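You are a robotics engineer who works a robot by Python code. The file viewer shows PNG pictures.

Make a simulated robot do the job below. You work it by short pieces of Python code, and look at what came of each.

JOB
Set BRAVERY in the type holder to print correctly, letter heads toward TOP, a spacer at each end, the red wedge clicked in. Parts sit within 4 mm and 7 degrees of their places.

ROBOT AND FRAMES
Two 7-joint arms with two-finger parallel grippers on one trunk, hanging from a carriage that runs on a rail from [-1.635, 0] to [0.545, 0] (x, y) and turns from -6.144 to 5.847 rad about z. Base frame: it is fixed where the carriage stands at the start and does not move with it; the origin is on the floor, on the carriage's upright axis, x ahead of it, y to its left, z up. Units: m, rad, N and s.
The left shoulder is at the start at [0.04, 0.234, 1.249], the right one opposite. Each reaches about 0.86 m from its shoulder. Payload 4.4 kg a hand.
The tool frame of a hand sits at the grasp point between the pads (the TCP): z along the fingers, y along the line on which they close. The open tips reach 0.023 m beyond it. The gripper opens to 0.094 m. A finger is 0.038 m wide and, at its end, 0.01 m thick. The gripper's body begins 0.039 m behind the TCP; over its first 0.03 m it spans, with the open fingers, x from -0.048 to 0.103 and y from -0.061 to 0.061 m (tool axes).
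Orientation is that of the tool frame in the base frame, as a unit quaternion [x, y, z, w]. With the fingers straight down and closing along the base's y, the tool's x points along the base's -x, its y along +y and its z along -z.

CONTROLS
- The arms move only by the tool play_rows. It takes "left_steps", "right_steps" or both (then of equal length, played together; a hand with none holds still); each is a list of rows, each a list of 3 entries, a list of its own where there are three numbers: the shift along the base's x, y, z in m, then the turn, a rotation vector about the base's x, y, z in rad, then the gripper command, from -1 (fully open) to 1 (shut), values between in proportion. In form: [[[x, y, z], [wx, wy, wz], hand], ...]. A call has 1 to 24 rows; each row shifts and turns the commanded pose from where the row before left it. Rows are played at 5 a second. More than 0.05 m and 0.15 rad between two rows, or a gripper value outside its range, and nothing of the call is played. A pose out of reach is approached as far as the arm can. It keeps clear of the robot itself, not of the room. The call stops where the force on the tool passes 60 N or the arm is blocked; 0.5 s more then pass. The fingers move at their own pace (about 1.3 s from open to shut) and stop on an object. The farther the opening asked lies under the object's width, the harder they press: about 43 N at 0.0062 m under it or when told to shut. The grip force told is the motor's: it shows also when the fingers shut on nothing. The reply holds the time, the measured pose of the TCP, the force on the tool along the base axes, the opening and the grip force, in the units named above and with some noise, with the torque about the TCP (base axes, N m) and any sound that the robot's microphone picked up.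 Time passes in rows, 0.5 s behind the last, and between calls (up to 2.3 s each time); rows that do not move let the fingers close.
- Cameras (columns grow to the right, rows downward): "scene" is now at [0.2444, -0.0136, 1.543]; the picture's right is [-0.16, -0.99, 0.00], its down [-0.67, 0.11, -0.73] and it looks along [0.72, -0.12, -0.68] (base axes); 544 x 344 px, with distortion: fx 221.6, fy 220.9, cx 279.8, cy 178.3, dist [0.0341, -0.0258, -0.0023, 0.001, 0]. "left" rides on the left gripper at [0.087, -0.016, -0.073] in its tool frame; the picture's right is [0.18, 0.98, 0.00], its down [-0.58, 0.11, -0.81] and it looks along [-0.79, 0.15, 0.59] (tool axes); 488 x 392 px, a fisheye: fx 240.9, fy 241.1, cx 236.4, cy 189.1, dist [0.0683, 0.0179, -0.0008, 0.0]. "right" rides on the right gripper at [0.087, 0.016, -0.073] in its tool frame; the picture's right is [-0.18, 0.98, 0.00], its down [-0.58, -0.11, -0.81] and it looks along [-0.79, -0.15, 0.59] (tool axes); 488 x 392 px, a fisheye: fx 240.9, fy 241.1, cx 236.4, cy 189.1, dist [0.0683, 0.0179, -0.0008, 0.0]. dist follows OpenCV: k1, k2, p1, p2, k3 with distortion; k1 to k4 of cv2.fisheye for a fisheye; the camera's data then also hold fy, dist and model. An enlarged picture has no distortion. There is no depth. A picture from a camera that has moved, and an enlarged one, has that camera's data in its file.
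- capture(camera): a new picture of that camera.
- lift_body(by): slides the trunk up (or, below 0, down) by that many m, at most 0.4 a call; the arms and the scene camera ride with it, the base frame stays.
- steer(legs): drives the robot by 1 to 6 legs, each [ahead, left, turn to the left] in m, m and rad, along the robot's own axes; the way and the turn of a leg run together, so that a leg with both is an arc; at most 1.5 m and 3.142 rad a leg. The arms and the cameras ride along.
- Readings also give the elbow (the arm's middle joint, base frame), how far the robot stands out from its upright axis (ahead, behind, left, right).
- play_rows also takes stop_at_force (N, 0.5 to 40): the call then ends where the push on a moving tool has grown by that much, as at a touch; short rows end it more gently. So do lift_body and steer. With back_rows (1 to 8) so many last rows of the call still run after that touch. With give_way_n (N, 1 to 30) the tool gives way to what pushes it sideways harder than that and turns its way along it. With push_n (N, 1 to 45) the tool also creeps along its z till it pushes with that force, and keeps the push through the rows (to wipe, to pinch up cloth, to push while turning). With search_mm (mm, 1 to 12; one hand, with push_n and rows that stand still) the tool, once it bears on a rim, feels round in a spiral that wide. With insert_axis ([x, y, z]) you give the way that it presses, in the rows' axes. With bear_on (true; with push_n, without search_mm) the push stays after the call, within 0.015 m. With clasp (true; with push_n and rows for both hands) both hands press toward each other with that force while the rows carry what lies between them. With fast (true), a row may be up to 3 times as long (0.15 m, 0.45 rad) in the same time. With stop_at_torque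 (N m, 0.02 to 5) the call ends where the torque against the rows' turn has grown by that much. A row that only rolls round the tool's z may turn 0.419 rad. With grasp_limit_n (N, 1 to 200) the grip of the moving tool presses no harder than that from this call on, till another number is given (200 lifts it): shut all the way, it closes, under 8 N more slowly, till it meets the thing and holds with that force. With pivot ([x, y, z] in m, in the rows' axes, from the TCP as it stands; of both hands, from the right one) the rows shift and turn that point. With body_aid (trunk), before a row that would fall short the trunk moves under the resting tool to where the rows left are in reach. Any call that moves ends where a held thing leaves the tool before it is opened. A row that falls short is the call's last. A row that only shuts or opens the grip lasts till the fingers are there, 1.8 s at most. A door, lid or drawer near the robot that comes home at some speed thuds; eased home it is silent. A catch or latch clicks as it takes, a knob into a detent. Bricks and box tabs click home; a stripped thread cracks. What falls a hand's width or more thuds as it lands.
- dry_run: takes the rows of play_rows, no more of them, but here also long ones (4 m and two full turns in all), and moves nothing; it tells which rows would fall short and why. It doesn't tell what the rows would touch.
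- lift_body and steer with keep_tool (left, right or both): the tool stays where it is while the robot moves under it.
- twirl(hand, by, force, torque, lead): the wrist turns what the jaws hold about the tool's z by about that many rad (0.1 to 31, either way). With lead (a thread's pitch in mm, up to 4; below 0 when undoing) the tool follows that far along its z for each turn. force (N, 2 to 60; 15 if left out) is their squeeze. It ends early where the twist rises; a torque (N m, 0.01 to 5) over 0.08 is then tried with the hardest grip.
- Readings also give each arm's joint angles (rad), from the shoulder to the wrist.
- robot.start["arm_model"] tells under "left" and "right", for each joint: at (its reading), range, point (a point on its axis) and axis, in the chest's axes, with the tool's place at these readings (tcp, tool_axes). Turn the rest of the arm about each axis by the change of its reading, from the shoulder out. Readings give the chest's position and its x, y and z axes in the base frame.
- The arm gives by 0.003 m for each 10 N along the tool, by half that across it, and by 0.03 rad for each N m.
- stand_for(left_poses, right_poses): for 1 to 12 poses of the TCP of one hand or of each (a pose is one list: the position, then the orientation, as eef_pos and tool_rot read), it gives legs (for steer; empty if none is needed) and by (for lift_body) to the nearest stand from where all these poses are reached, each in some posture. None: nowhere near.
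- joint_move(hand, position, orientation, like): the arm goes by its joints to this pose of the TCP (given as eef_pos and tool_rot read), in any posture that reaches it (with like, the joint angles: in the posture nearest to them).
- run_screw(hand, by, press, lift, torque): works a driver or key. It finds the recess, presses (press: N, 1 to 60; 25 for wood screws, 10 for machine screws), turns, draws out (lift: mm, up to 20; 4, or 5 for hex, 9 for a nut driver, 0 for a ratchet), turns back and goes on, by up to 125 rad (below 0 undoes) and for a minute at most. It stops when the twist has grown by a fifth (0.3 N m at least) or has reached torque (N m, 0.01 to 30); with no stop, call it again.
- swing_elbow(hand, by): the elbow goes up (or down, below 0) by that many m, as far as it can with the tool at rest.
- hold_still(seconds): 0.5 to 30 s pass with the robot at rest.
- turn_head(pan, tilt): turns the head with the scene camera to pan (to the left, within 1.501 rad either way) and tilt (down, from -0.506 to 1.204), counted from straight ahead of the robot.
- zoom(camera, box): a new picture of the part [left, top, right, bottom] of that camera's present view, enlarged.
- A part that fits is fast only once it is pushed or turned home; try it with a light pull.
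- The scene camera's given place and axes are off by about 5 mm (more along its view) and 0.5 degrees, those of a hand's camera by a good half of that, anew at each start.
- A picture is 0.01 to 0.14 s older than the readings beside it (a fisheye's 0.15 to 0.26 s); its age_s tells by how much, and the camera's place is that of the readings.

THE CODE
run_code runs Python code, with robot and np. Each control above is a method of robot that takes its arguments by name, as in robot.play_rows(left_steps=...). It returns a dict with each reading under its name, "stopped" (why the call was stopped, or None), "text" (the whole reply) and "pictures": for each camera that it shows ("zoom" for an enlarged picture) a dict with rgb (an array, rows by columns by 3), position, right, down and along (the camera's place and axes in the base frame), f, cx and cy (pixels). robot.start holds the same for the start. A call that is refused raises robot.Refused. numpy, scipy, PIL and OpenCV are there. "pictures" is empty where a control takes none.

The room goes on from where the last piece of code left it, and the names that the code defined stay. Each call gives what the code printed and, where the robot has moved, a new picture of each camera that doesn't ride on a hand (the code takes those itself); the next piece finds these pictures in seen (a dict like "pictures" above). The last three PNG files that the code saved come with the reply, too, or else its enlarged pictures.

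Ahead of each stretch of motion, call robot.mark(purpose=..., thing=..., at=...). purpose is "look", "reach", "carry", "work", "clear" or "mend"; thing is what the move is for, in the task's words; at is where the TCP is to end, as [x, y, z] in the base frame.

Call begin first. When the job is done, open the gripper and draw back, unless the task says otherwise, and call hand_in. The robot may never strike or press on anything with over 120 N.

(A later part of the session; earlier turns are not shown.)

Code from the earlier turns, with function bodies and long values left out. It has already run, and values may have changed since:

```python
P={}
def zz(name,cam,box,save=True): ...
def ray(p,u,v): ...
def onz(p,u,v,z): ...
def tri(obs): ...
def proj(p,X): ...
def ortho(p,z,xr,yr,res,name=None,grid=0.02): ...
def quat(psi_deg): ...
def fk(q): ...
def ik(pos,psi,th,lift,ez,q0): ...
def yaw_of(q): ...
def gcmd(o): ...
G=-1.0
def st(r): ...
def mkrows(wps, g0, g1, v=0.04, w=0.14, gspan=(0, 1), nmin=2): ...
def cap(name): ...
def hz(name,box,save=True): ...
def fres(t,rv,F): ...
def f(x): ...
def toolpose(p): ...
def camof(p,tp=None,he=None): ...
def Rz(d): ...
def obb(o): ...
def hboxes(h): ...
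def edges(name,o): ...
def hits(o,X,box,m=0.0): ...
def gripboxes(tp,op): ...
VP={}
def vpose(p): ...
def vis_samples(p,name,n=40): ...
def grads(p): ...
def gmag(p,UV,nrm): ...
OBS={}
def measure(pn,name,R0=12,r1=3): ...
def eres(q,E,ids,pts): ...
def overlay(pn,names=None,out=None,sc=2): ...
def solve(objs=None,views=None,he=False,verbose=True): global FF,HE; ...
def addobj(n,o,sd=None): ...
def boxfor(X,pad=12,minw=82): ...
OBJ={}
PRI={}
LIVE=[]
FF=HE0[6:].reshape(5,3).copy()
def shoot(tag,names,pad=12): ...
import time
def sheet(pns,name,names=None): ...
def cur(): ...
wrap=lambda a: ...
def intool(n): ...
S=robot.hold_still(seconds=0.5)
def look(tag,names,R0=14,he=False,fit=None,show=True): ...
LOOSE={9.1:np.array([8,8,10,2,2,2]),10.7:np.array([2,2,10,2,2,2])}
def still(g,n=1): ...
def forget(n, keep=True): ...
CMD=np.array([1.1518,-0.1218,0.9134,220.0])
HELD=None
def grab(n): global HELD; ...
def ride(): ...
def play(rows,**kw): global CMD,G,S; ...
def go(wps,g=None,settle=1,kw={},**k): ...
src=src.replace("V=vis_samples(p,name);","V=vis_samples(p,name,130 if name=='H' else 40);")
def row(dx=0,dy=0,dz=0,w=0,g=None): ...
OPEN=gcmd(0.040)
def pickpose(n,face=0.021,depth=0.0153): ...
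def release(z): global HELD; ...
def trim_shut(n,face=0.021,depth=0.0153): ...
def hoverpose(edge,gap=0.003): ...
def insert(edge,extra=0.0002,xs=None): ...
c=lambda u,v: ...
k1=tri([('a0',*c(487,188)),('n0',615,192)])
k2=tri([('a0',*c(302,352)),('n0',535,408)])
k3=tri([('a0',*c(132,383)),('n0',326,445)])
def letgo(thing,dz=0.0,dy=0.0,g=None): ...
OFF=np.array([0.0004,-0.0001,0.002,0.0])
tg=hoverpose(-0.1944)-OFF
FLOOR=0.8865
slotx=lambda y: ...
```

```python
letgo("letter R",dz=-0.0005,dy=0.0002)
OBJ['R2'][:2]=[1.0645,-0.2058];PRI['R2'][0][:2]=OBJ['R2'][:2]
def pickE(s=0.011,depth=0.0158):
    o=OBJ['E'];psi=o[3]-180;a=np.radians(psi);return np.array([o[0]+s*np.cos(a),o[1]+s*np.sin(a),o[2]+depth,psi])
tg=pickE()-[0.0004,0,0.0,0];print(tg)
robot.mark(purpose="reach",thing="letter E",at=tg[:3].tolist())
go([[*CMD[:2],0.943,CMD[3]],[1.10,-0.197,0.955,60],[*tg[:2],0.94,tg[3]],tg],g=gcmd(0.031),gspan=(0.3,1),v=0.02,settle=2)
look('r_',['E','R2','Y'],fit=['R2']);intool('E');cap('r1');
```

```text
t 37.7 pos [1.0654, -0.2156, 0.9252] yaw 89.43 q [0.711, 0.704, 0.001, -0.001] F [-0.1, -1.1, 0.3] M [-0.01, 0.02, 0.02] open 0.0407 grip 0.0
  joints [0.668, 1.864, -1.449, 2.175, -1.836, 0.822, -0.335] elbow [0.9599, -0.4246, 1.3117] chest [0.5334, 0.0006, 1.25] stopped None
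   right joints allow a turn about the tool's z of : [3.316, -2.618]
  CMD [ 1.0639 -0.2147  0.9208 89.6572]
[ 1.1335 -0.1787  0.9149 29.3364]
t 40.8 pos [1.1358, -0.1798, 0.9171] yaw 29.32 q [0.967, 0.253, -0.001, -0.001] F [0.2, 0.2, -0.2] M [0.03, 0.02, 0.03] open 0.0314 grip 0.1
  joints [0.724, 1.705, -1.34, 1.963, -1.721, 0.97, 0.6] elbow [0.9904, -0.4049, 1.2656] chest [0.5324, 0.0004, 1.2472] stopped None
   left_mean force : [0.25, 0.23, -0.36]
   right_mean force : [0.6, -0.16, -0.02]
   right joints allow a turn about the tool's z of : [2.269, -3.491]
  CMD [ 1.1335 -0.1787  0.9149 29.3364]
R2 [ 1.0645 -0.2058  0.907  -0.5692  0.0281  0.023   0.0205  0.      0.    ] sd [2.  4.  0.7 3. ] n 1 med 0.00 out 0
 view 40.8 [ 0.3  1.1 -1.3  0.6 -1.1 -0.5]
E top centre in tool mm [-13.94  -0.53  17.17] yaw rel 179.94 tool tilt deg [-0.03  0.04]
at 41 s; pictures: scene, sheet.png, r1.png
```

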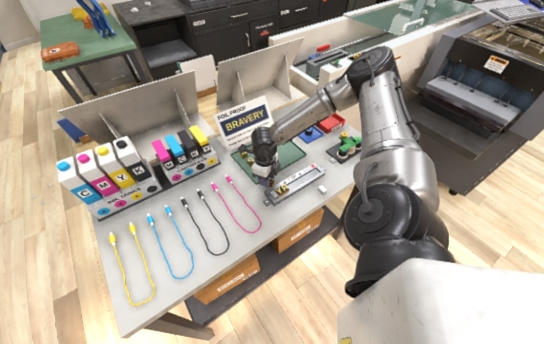

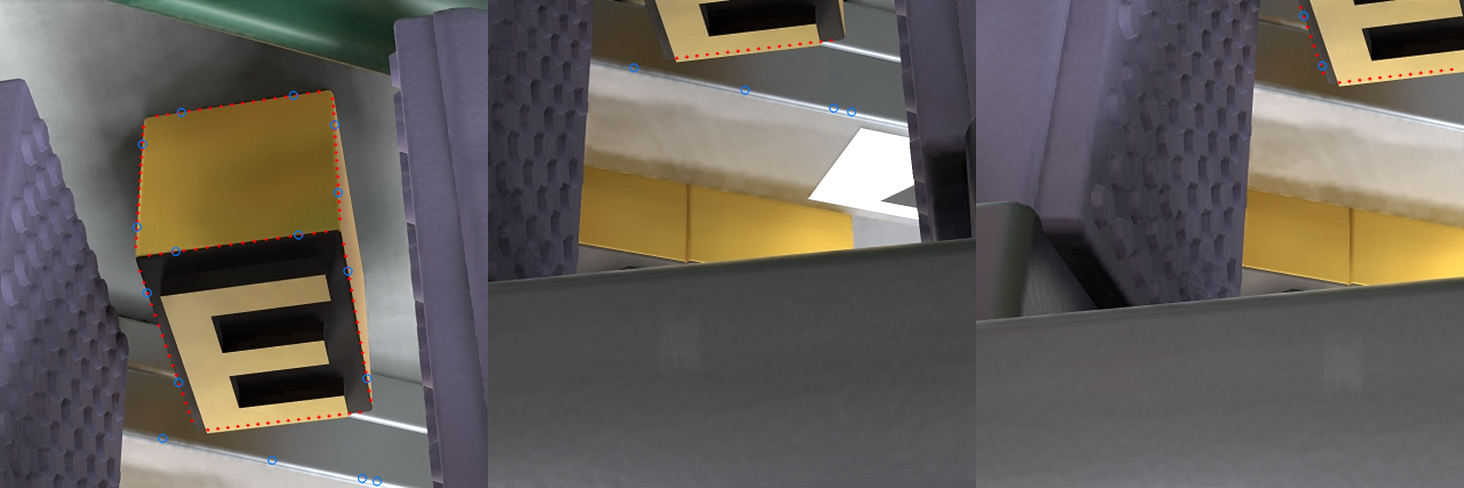

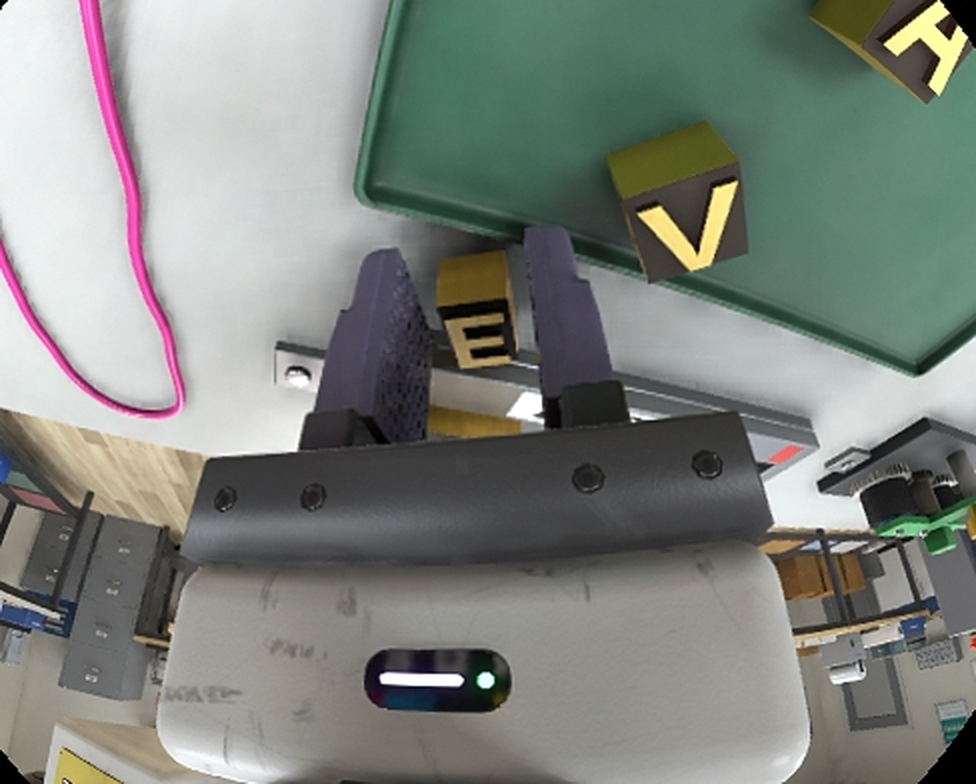

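```python
look('r2_',['V','A'],show=False);intool('E')
t,R,y=cur();d=pickE(0.012,0.0158)-np.r_[t,y];print(d,'OFF',np.r_[t,y]-CMD);OFF=np.r_[t,y]-CMD
play([row(*d[:3],np.radians(wrap(d[3])))]+still(1.0,1));forget('E')
look('s_',['E','V','A'],fit=['E'],show=False);intool('E');grab('E')
assert 0.018<S['right_opening']<0.021
l=HELD[1];tg=np.array([1.0645+l[0],-0.246,FLOOR+0.017+0.0205+l[2],179.9])-OFF;print(tg)
robot.mark(purpose="carry",thing="letter E",at=[tg[0],tg[1],tg[2]-0.017])
go([[*CMD[:2],0.938,CMD[3]],[1.115,-0.195,0.962,65],[tg[0]+0.002,tg[1],0.96,172],[*tg[:2],0.951,tg[3]],tg],v=0.02,settle=2)
hz('t0',[120,20,380,230]);overlay('t0');
look('t_',['E','R2','Y','S1'],fit=['E','R2']);intool('E')
```

```text
view 40.8 [ 0.3  1.1 -1.4  2.1  1.9 -0.4]
E top centre in tool mm [-13.88  -0.52  17.07] yaw rel 179.94 tool tilt deg [-0.2   0.13]
[-0.002  -0.0004 -0.0012  0.0584] OFF [ 0.0032  0.0009  0.0012 -0.0584]
t 42.1 pos [1.1327, -0.1792, 0.916] yaw 29.32 q [0.967, 0.253, -0.001, -0.001] F [-0.5, 0.0, 0.0] M [-0.02, 0.02, 0.02] open 0.0193 grip 24.6
  joints [0.721, 1.709, -1.342, 1.972, -1.726, 0.965, 0.607] elbow [0.9929, -0.4039, 1.2682] chest [0.5323, 0.0004, 1.2472] stopped None
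   right joints allow a turn about the tool's z of : [2.269, -3.491]
  CMD [ 1.1316 -0.1792  0.9136 29.3948]
E [  1.1251  -0.1838   0.9002 209.253    0.0279   0.02     0.0205  -0.1433   0.7208] sd [0.24 0.15 0.25 1.05] n 8 med 0.04 out 0
 view 42.1 [ 0.8 -0.2 -0.1  1.4  1.4  0.4]
E top centre in tool mm [-10.36   0.3   15.14] yaw rel -179.87 tool tilt deg [-0.21  0.1 ]
held E [-10.36   0.    15.14] 180 pitch deg 0.56
[  1.0509  -0.2469   0.9379 179.9584]
t 47.2 pos [1.0519, -0.2476, 0.9399] yaw 179.89 q [0.001, 1.0, 0.0, 0.001] F [-0.6, -0.6, -1.4] M [0.01, -0.01, -0.04] open 0.0192 grip 25.1
  joints [0.648, 1.972, -1.478, 2.211, -1.796, 0.754, -1.991] elbow [0.9394, -0.4333, 1.3454] chest [0.5323, 0.0005, 1.2473] stopped None
   right joints allow a turn about the tool's z of : [5.061, -1.047]
t 47.4 pos [1.0519, -0.2476, 0.9401] yaw 179.89 q [0.001, 1.0, 0.0, 0.001] F [-0.8, 1.0, -1.0] M [0.0, -0.01, -0.01] open 0.0192 grip 25.8
  joints [0.648, 1.972, -1.478, 2.211, -1.796, 0.754, -1.99] elbow [0.9394, -0.4333, 1.3454] chest [0.5323, 0.0005, 1.2473] stopped None
   left_mean force : [-0.01, 0.09, 0.38]
   right_mean force : [0.24, -0.05, -0.94]
   right joints allow a turn about the tool's z of : [5.061, -1.047]
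  CMD [  1.0509  -0.2469   0.9379 179.9584]
E [ 1.0625 -0.2469  0.9225 -0.2343  0.0279  0.02    0.0205  0.1223 -0.4276] sd [0.25 0.17 0.28 0.71] n 8 med 0.02 out 0
R2 [ 1.0636 -0.2061  0.908  -0.0132  0.0281  0.023   0.0205 -0.0226  0.7778] sd [0.19 0.1  0.22 0.16] n 22 med 0.21 out 0
 view 47.4 [-0.1 -0.2 -1.9 -1.   0.9 -1.2]
E top centre in tool mm [-10.46   0.3   15.24] yaw rel -179.96 tool tilt deg [-0.07  0.02]
at 47 s; pictures: scene, t0.png, ov_t0.png, sheet.png
```

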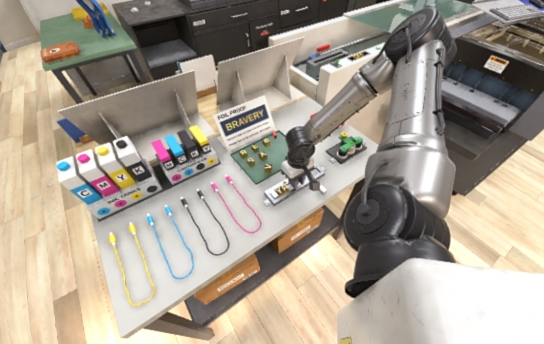

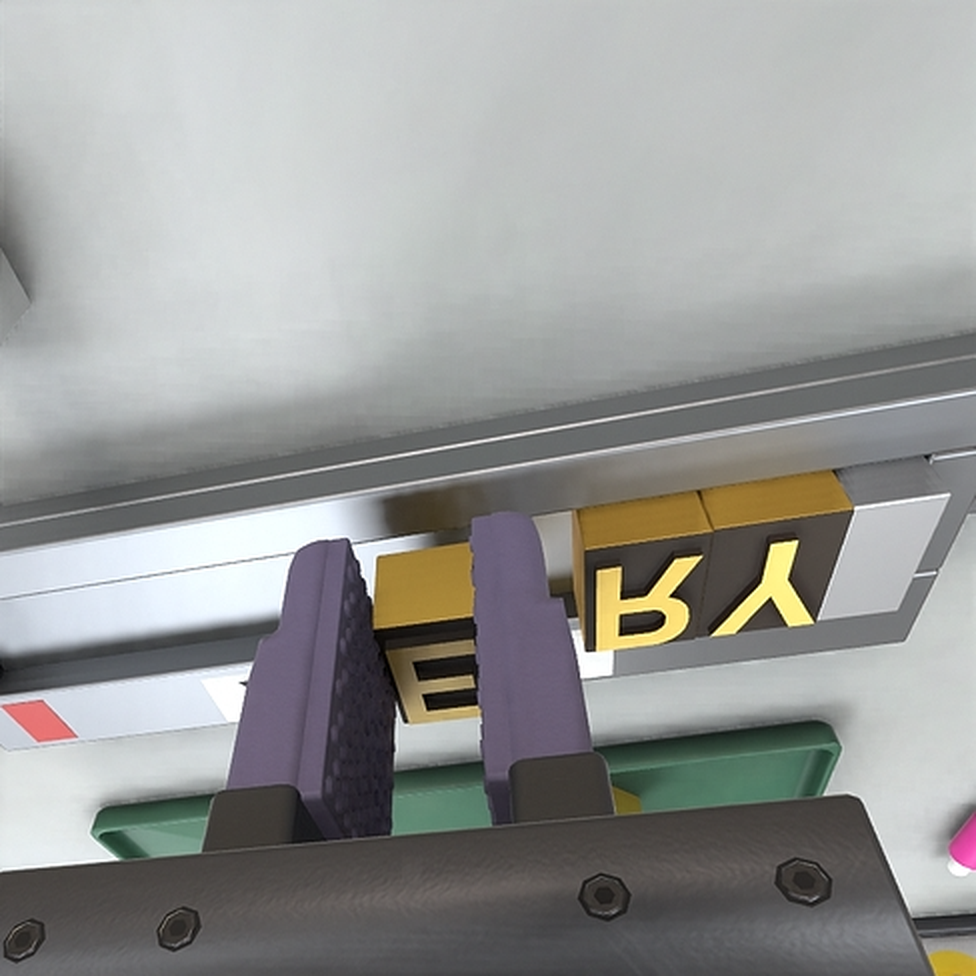

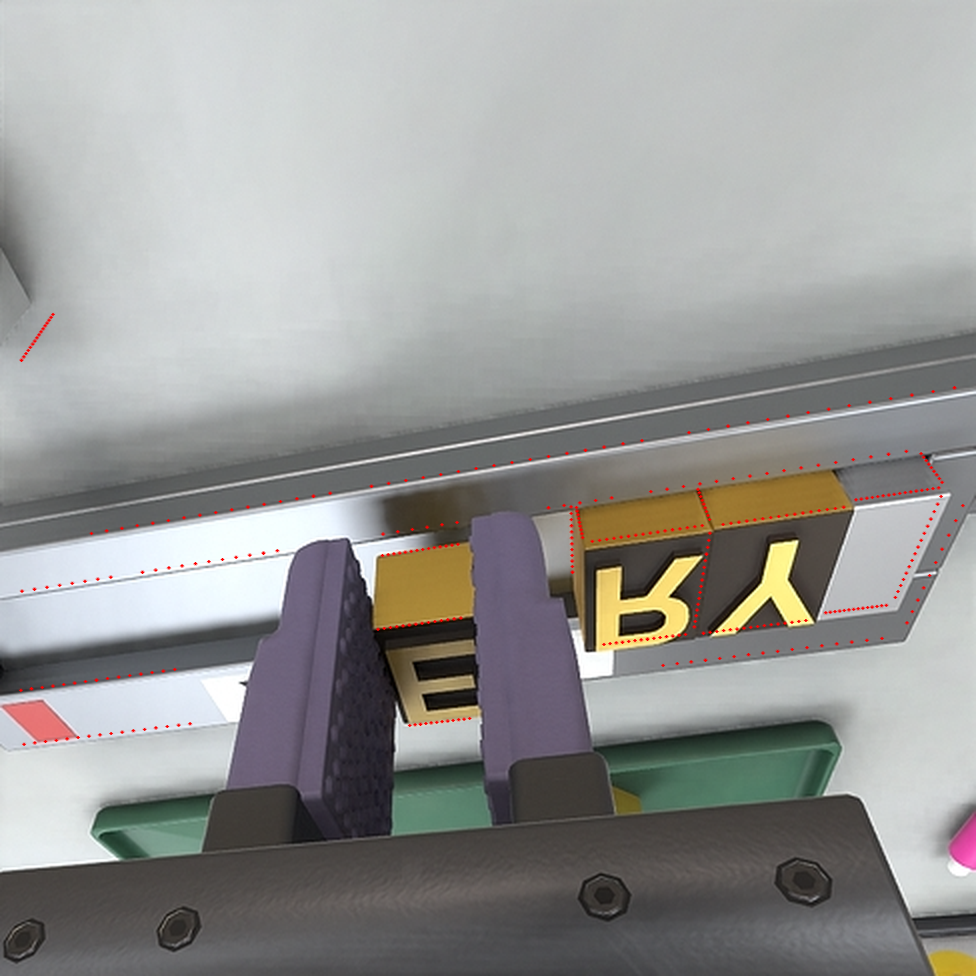

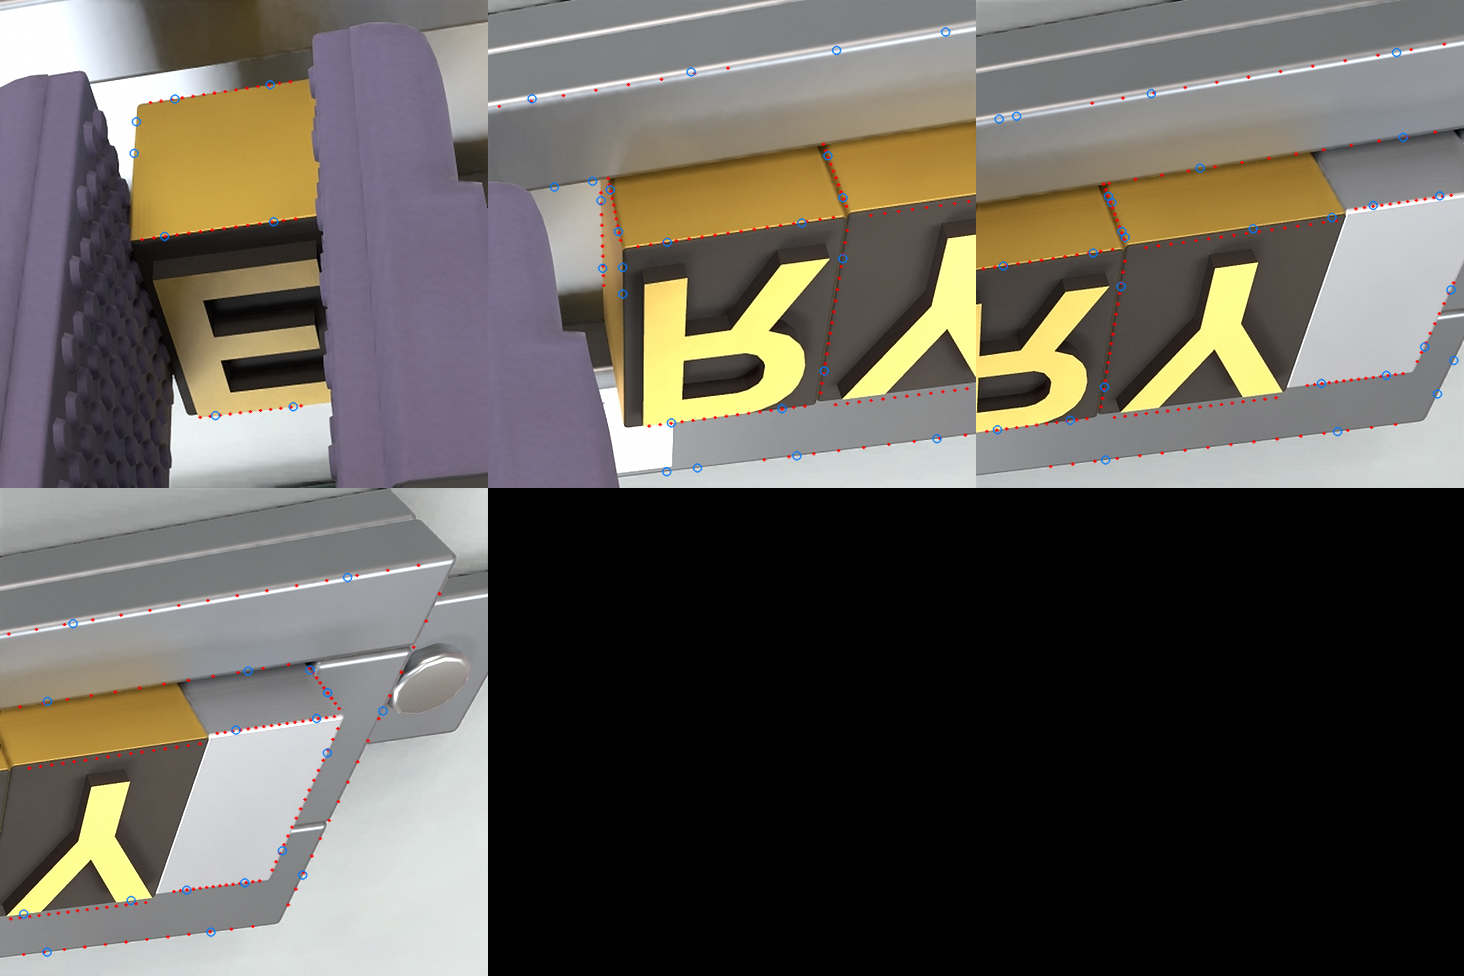

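```python
print([k for k in OBJ if k.startswith('E')])
Eo=[k for k in OBJ if k.startswith('E@')][0]
keep=OBJ['E'].copy();OBJ['E']=OBJ[Eo].copy();overlay('s_E',['E']);OBJ['E']=keep
t,R=vpose(P['s_E']);l0=R.T@(OBJ[Eo][:3]-t);print('E in tool if unmoved',l0*1000)
hz('t1',[60,90,200,230],False)
for R0,r1 in((4,3),(0,2)):
    for pn in('t1','t0'):measure(pn,'H',R0,r1)
    solve(objs=['E'],views=[S['clock']],verbose=R0==0)
print(cur()[0])
ids,pts=OBS[('t_E','E')];print(ids,pts.reshape(-1,4))
m=pts[:,0,1]<380;OBS[('t_E','E')]=(ids[m],pts[m]);PRI['E'][0][7:]=[0.1,0.1];PRI['E'][1][7:]=0.1
solve(objs=['E'],views=[]);intool('E');overlay('t_E',['E']);overlay('t1');
```

```text
['E', 'E@25', 'E@26']
E in tool if unmoved [-11.2495   0.2345  16.2155]
E [ 1.063  -0.2468  0.9223 -0.1066  0.0279  0.02    0.0205  0.0052 -0.4727] sd [0.23 0.15 0.24 0.71] n 8 med 0.02 out 0
 view 47.4 [ 0.4 -0.1 -2.1 -1.3  0.1  3.1]
[ 1.0525 -0.2471  0.9375]
[4 5 7 8] [[174.487   98.4741 269.7661  84.3122]
 [164.0942 235.8486 273.1144 221.2912]
 [215.058  415.1537 292.7126 406.2053]
 [135.8445 121.2439 133.6726 152.915 ]]
E [ 1.0638 -0.247   0.9213 -0.0653  0.0279  0.02    0.0205  0.1003  0.0742] sd [0.48 0.17 0.56 0.46] n 6 med 0.14 out 0
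E top centre in tool mm [-11.3    0.08  16.23] yaw rel -179.88 tool tilt deg [-0.02 -0.  ]
at 47 s; pictures: ov_s_E.png, ov_t_E.png, ov_t1.png
```

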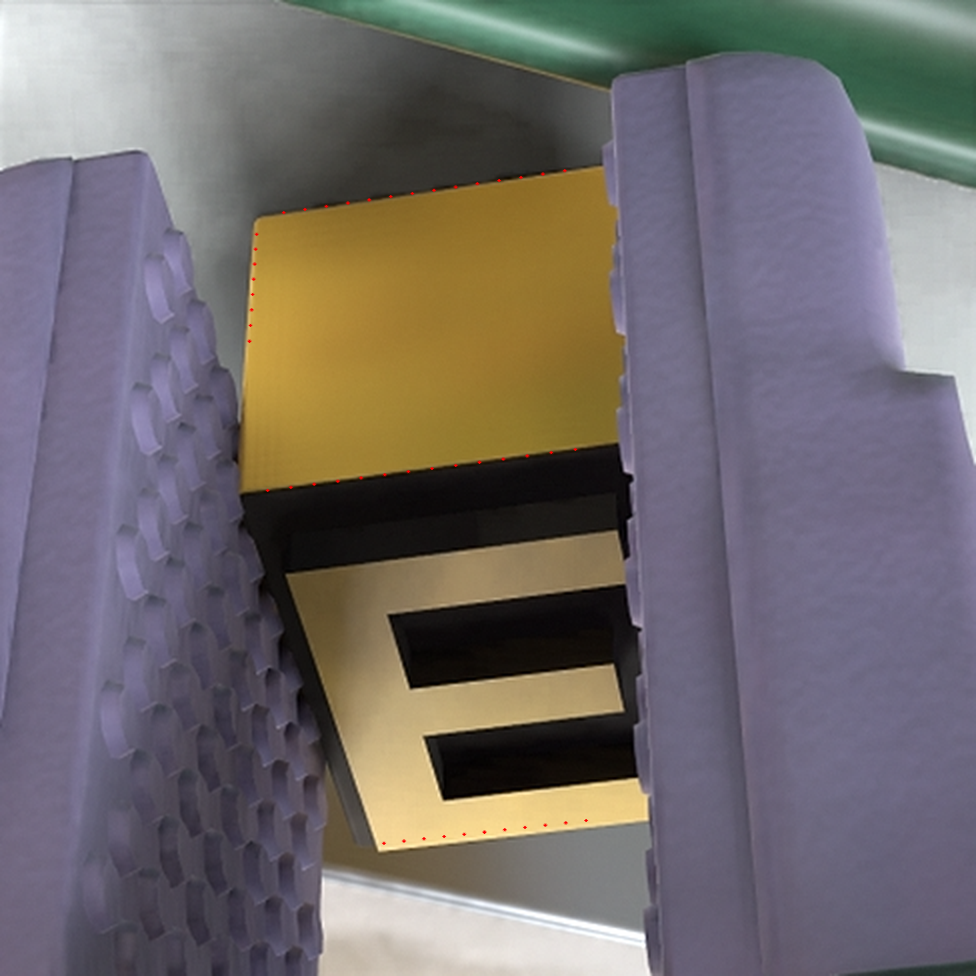

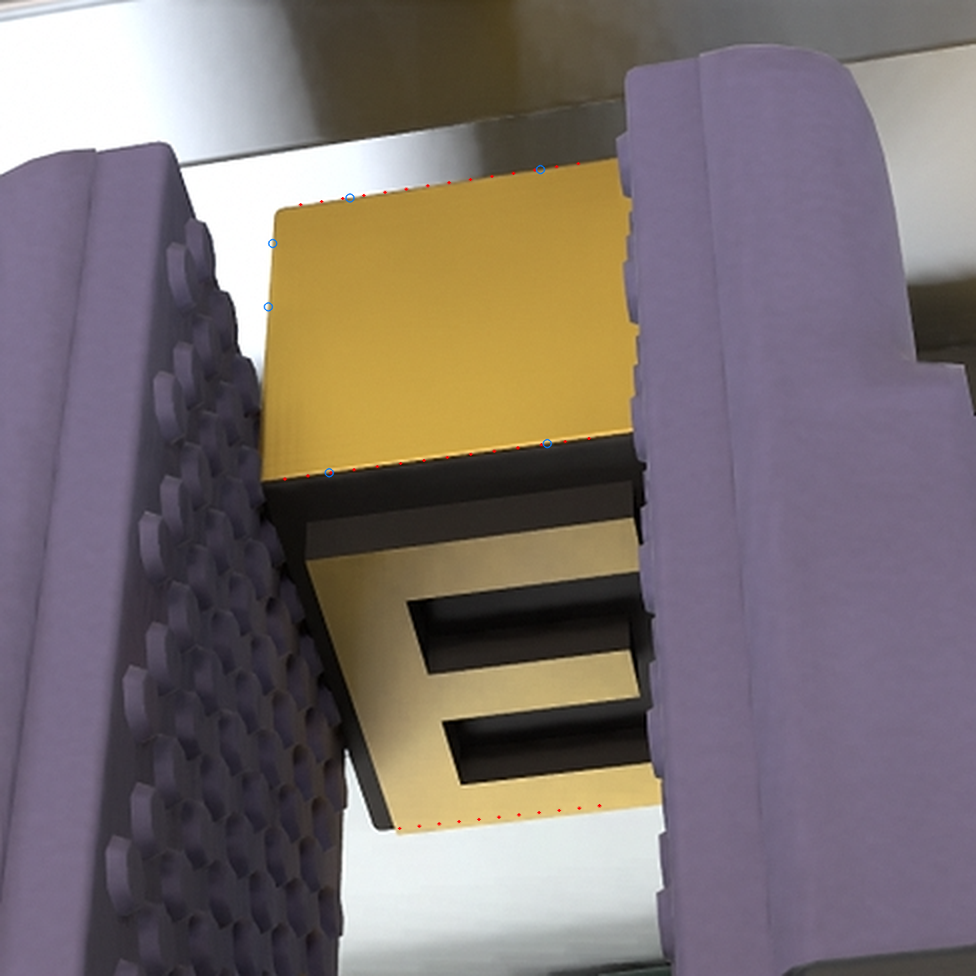

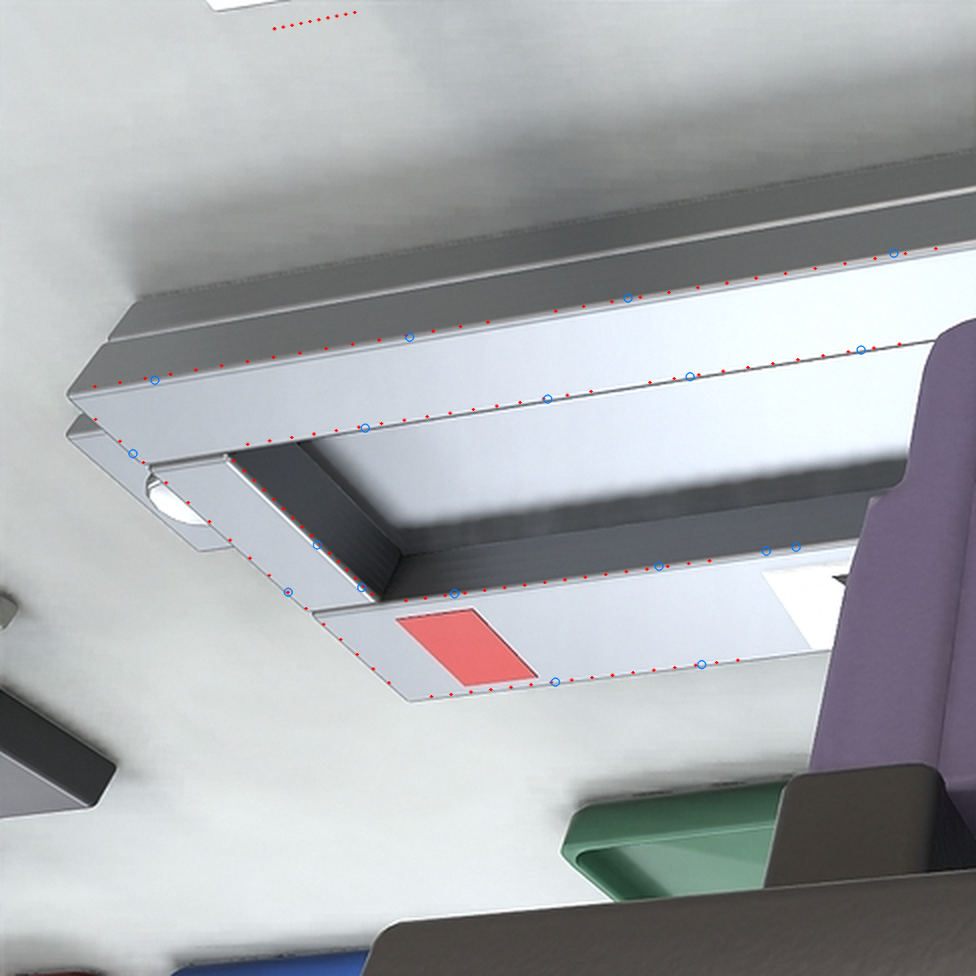

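```python
HELD=('E',np.array([-0.0113,0,0.0162]),180,0.0)
for v in(18.3,27.3,36.8):LOOSE[v]=np.array([2,2,3,2,2,2])
t0=time.time();solve(he=True);print(time.time()-t0);intool('E');print(cur()[0]);print({k:(v*1000).round(1).tolist() for k,v in VP.items()});print(FF)
```

```text
A [ 1.2479 -0.2349  0.9033  1.3639  0.0279  0.0249  0.0204] sd [0.19 0.18 0.29 0.07] n 236 med 0.14 out 0
B [ 1.3052 -0.2896  0.9034  1.2003  0.0278  0.0219  0.0204] sd [0.25 0.23 0.3  0.08] n 156 med 0.15 out 2
E [ 1.0636 -0.2469  0.9217 -0.1379  0.0279  0.02    0.0205  0.1004  0.0778] sd [0.52 0.25 0.63 0.46] n 6 med 0.12 out 0
E@25 [  1.1241  -0.1841   0.8992 209.3699   0.0279   0.02     0.0204] sd [0.15 0.15 0.28 0.07] n 164 med 0.17 out 5
F [  1.3039  -0.2335   0.9034 181.4059   0.0278   0.0189   0.0205] sd [0.24 0.21 0.3  0.14] n 118 med 0.12 out 3
H [ 1.0644 -0.2597  0.896  -0.1418  0.0298  0.2121  0.01    0.021   0.0111  0.0111] sd [0.15 0.18 0.28 0.05] n 188 med 0.36 out 24
P [ 1.2465 -0.1788  0.9033  1.2486  0.0278  0.021   0.0204] sd [0.19 0.17 0.29 0.09] n 114 med 0.15 out 4
R1 [ 1.3028 -0.1774  0.9033  1.3323  0.0279  0.0229  0.0205] sd [0.27 0.2  0.32 0.22] n 60 med 0.10 out 0
R2 [ 1.0638 -0.2059  0.908   0.1004  0.0281  0.023   0.0205 -0.0708  0.7978] sd [0.25 0.18 0.32 0.16] n 22 med 0.20 out 0
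R2@21 [ 1.1116 -0.4119  0.8991 49.3268  0.028   0.023   0.0205] sd [0.22 0.28 0.31 0.15] n 26 med 0.13 out 0
S1 [  1.0647  -0.1623   0.9061 179.3968   0.0279   0.0158   0.0196   0.1274  -0.4344] sd [0.15 0.16 0.28 0.11] n 70 med 0.38 out 5
S1@13 [  1.1513  -0.1221   0.8988 -50.25     0.0279   0.0158   0.0196] sd [0.18 0.16 0.31 0.13] n 74 med 0.22 out 3
V [ 1.1813 -0.2164  0.9033 45.6948  0.0279  0.0269  0.0204] sd [0.16 0.16 0.28 0.06] n 290 med 0.14 out 13
W [  1.3245  -0.3463   0.9035 -15.6164   0.0273   0.0117   0.024 ] sd [0.34 0.31 0.33 0.46] n 32 med 0.04 out 0
Y [ 1.0644 -0.1822  0.9072 -0.6156  0.0279  0.0239  0.0204 -0.0507  0.2383] sd [0.15 0.17 0.28 0.11] n 34 med 0.11 out 0
Y@17 [ 1.2593 -0.3388  0.9033 29.9957  0.0279  0.0239  0.0204] sd [0.22 0.25 0.31 0.15] n 48 med 0.10 out 0
 view 30.9 [ 0.3 -0.5 -0.6 -0.2  0.1 -0.6]
 view 34.8 [-0.5  0.3  0.3  0.6  0.1 -0.1]
 view 36.8 [ 0.4 -0.2 -0.6  1.9  0.1 -0.3]
 view 40.8 [-0.1  1.  -0.8  0.6  1.  -0.2]
 view 42.1 [ 0.4 -0.2  0.5  0.3  0.   0.9]
 view 47.4 [ 0.1  0.  -1.4 -0.9  1.   1.8]
 HE [ 4.26  0.38 -4.62 -1.69  5.49 -0.22]
2.030752420425415
E top centre in tool mm [-11.33   0.07  16.65] yaw rel -179.88 tool tilt deg [-0.07  0.02]
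[ 1.0523 -0.2469  0.9383]
{6.9: [0.1, 0.3, 0.0, 0.1, -0.9, -1.2], 9.1: [-0.7, 1.1, 1.7, 0.4, 1.3, -0.8], 10.7: [-0.1, -0.0, 2.0, 2.2, 2.1, 0.7], 11.2: [-0.2, -0.7, 0.0, 0.5, 0.3, -0.7], 12.6: [0.2, -0.0, -0.4, 0.1, -0.3, -0.7], 16.9: [-0.7, 0.1, 1.2, -0.2, -0.1, 4.0], 18.3: [0.4, 0.2, -0.5, 0.6, 0.0, -1.0], 22.1: [0.0, -0.2, 0.1, -0.3, 1.1, 0.4], 23.2: [0.3, -0.4, -0.2, -0.5, 0.2, -0.2], 25.9: [-0.4, 0.5, 0.3, 0.1, -0.8, -1.3], 27.3: [0.5, -1.7, -0.3, -2.2, 0.5, -5.9], 30.9: [0.3, -0.5, -0.6, -0.2, 0.1, -0.6], 32.1: [-0.0, -0.0, -0.0, -0.0, 0.0, -0.0], 34.8: [-0.5, 0.3, 0.3, 0.6, 0.1, -0.1], 36.8: [0.4, -0.2, -0.6, 1.9, 0.1, -0.3], 40.8: [-0.1, 1.0, -0.8, 0.6, 1.0, -0.2], 42.1: [0.4, -0.2, 0.5, 0.3, 0.0, 0.9], 47.4: [0.1, 0.0, -1.4, -0.9, 1.0, 1.8]}
[[ 0.018   0.0011  0.0232]
 [ 0.018   0.0044  0.0234]
 [ 0.018   0.0135  0.0016]
 [-0.018   0.0006  0.0233]
 [ 0.0179  0.001  -0.0281]]
at 47 s; pictures: none, as the robot has not moved
```

```python
FLOOR=0.8867
slotx=lambda y:1.0644+np.radians(-0.12)*(-0.26-y)
HELD=('E',np.array([-0.0113,0,0.0166]),180,0.0)
play([row(0.0009,0.001,-0.0025),row(dz=-0.004),row(dz=-0.004),row(dz=-0.0036)]+still(G,1),stop_at_force=6)
look('u_',['E','R2','Y','S1'],show=False);print(cur()[0]);hz('u0',[170,70,340,220]);
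```

```text
t 48.6 pos [1.0532, -0.2446, 0.9256] yaw 179.89 q [0.001, 1.0, 0.0, 0.002] F [2.3, -0.8, -0.2] M [0.0, -0.06, 0.02] open 0.0192 grip 24.6
  joints [0.641, 1.941, -1.496, 2.194, -1.834, 0.738, -1.958] elbow [0.9422, -0.4305, 1.3332] chest [0.5327, 0.0005, 1.2473] stopped None
   right joints allow a turn about the tool's z of : [5.061, -1.047]
  CMD [  1.0518  -0.2459   0.9238 179.9584]
 view 48.6 [ 0.  -1.   1.   0.6  2.   1.1]
[ 1.0531 -0.2458  0.9274]
at 49 s; pictures: scene, u0.png
```

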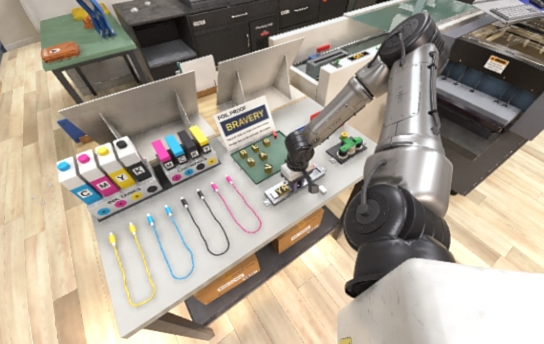

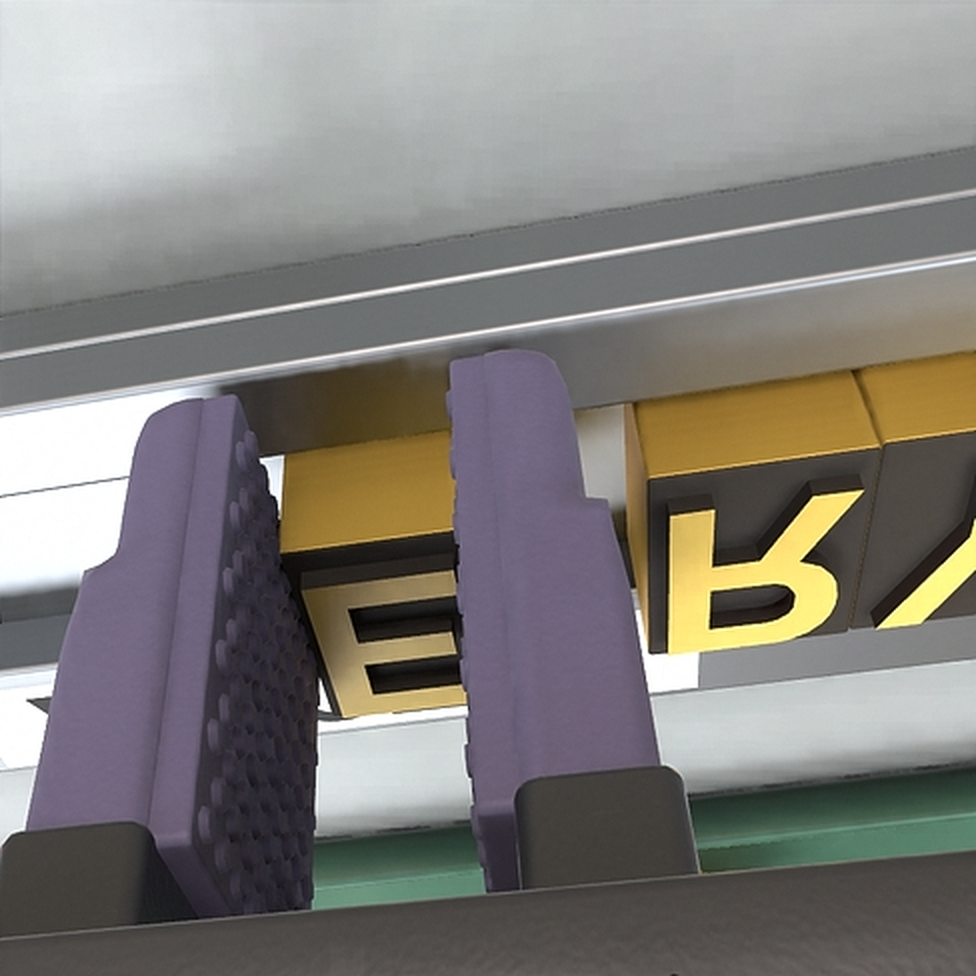

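```python
robot.mark(purpose="clear",thing="letter E",at=[1.053,-0.245,0.947]);release(FLOOR)
play([row(0,0,-0.002),row(),row(g=gcmd(0.026))])
OBJ['E'][:2]=[1.0644,-0.245];PRI['E'][0][:2]=OBJ['E'][:2]
tg=pickpose('V')-[0.002,0.0003,0.001,0];print(tg)
robot.mark(purpose="reach",thing="letter V",at=tg[:3].tolist())
go([[*CMD[:2],0.944,CMD[3]],[1.12,-0.233,0.958,158],[*tg[:2],0.942,tg[3]],tg],g=OPEN,gspan=(0.35,1),v=0.025,settle=2)
look('v_',['V','A','P'],R0=20);intool('V');cap('v0');
```

```text
t 49.8 pos [1.0519, -0.2453, 0.9235] yaw 179.89 q [0.001, 1.0, 0.0, 0.002] F [0.6, -0.2, 0.2] M [0.02, -0.01, -0.02] open 0.0263 grip 0.1
  joints [0.639, 1.936, -1.499, 2.192, -1.838, 0.733, -1.957] elbow [0.9429, -0.4339, 1.3339] chest [0.5324, 0.0004, 1.2473] stopped None
   left_mean force : [-0.08, 0.25, -0.1]
   right_mean force : [0.68, -0.2, -0.26]
   right joints allow a turn about the tool's z of : [5.061, -1.047]
  CMD [  1.0518  -0.2459   0.9218 179.9584]
[  1.1847  -0.2219   0.9176 135.6948]
t 52.2 pos [1.1865, -0.2219, 0.9188] yaw 135.69 q [0.377, 0.926, -0.001, -0.002] F [0.0, 0.2, 0.9] M [0.01, 0.02, 0.02] open 0.0406 grip 0.0
  joints [0.658, 1.71, -1.276, 1.759, -1.566, 0.955, -1.508] elbow [0.9913, -0.4029, 1.2701] chest [0.5323, 0.0004, 1.2473] stopped None
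   left_mean force : [-0.09, 0.08, 0.02]
   right_mean force : [-0.39, -0.55, -0.18]
   right joints allow a turn about the tool's z of : [4.363, -1.396]
  CMD [  1.1847  -0.2219   0.9176 135.6948]
 view 52.2 [0.1 0.7 0.4 0.1 1.4 0.1]
V top centre in tool mm [ 6.78 -0.3  15.55] yaw rel 90.03 tool tilt deg [-0.4   0.01]
at 52 s; pictures: scene, sheet.png, v0.png
```

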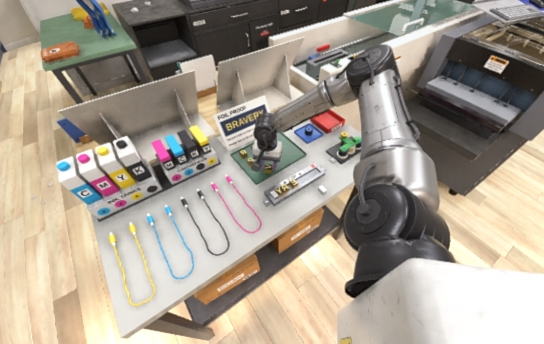

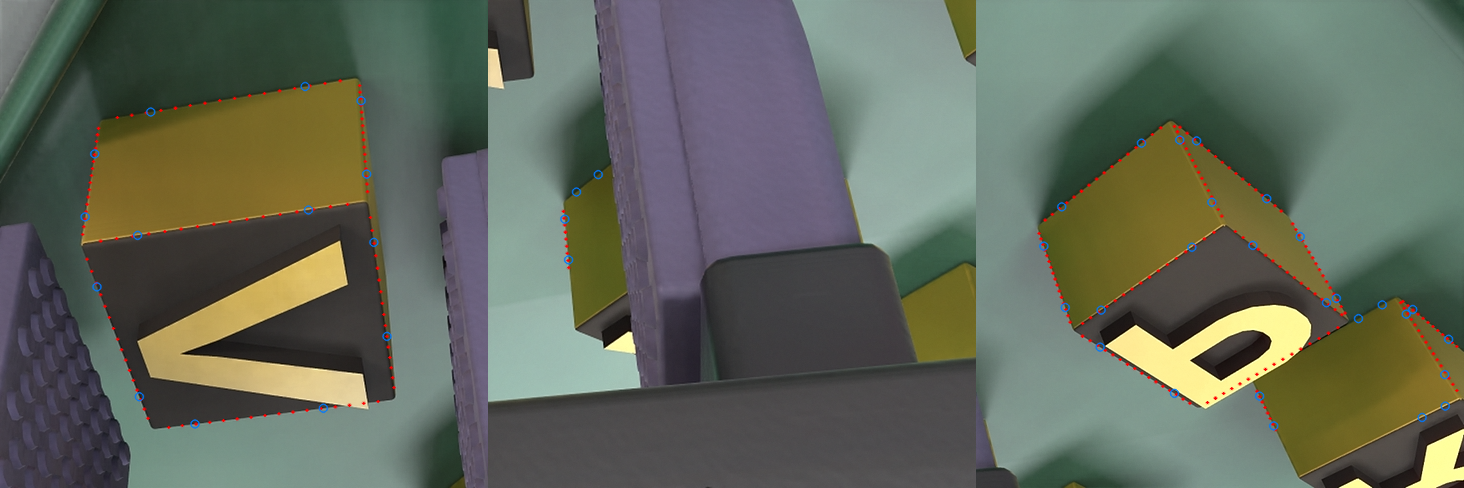

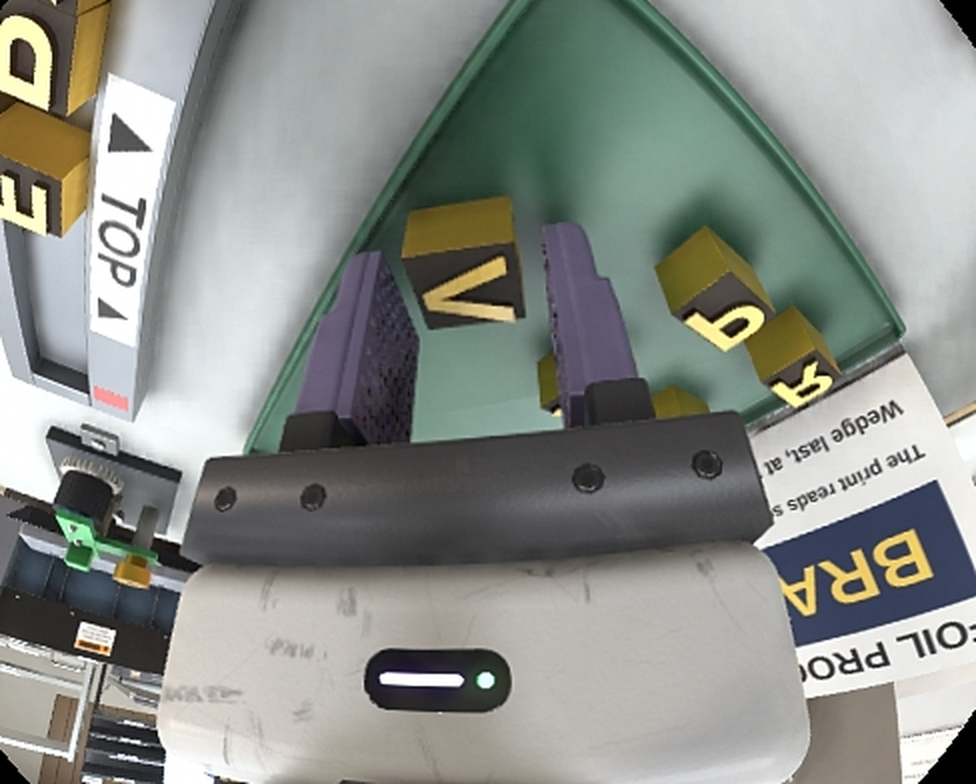

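```python
src=src.replace("            if max(fv)<0.06: continue\n","            if max(fv)<0.06: continue\n            if name[0] in 'RBEPF' and (2,1) in BE[i][2:] and min(fv)<-0.3: continue\n");exec(src)
def look(tag,names,R0=14,fit=None,show=True):
    pics=shoot(tag,names);h=HELD[0] if HELD else None
    for R_,r1 in((R0,4),(0,2.5)):
        for pn in pics:
            for n in LIVE:
                if n!=h: measure(pn,n,R_,r1)
        solve(objs=fit or [],views=[S['clock']],verbose=R_==0);ride()
    if h: print('held',h,OBJ[h])
    if show: sheet(pics,'sheet')
    return pics
def trim_shut(n,others,face=0.021,depth=0.0153):
    global OFF
    t,R,y=cur();d=pickpose(n,face,depth)-np.r_[t,y];d[3]=wrap(d[3]);OFF=np.r_[t,y]-CMD;OFF[3]=wrap(OFF[3]);print('trim',d,'OFF here',OFF)
    play(([row(*d[:3],np.radians(d[3]))] if np.linalg.norm(d[:3])>0.0006 or abs(d[3])>0.7 else [])+still(1.0,1))
    look('sh%s_'%n,[n]+others,show=False);intool(n);grab(n);forget(n)
trim_shut('V',['P'])
assert 0.026<S['right_opening']<0.029
OFF=np.array([0.0015,0.0005,0.0012,0])
tg=hoverpose(-0.2555)-OFF;print(tg)
robot.mark(purpose="carry",thing="letter V",at=[tg[0],tg[1]+0.021,tg[2]-0.016])
go([[*CMD[:2],0.94,CMD[3]],[1.15,-0.24,0.96,124],[tg[0]+0.006,tg[1]-0.003,0.957,92],tg],v=0.025,settle=2)
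look('w_',['V','E','R2','A'],fit=['E']);
```

```text
trim [ 0.0002 -0.0007 -0.0002 -0.0308] OFF here [0.0018 0.001  0.0012 0.0308]
t 53.3 pos [1.1879, -0.2226, 0.9201] yaw 135.69 q [0.377, 0.926, -0.001, -0.002] F [0.1, -0.7, -0.1] M [0.03, -0.01, -0.03] open 0.0275 grip 21.9
  joints [0.658, 1.71, -1.276, 1.758, -1.564, 0.955, -1.511] elbow [0.9913, -0.4029, 1.2701] chest [0.5323, 0.0004, 1.2473] stopped None
   right joints allow a turn about the tool's z of : [4.363, -1.396]
  CMD [  1.1849  -0.2227   0.9174 135.664 ]
 view 53.3 [-0.3  0.3 -1.1 -0.5  1.6 -0.1]
V top centre in tool mm [ 7.71 -0.15 15.45] yaw rel 90.03 tool tilt deg [-0.42 -0.06]
held V [ 7.71  0.   15.45] -90 pitch deg 0.26
[ 1.0629 -0.2802  0.9374 89.9   ]
t 56.0 pos [1.0639, -0.2813, 0.9381] yaw 90.16 q [0.706, 0.708, 0.001, 0.0] F [0.1, 0.0, -1.2] M [0.02, 0.0, -0.01] open 0.0273 grip 22.4
  joints [0.677, 2.009, -1.541, 2.138, -1.712, 0.71, -0.576] elbow [0.9247, -0.4417, 1.351] chest [0.5323, 0.0005, 1.2473] stopped None
   left_mean force : [0.05, -0.11, -0.13]
   right_mean force : [-0.07, -0.24, -1.58]
   right joints allow a turn about the tool's z of : [3.491, -2.443]
  CMD [ 1.0629 -0.2802  0.9374 89.9   ]
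E [ 1.0646 -0.2456  0.9084 -0.2947  0.0279  0.02    0.0205 -0.308   0.1707] sd [0.05 0.1  0.2  0.15] n 24 med 0.27 out 0
 view 56.0 [ 0.6  0.   0.4 -0.9  2.1  0.5]
held V [ 1.0644 -0.2725  0.923   0.1321  0.0279  0.0269  0.0204 -0.1718 -0.0145]
at 56 s; pictures: scene, sheet.png
```

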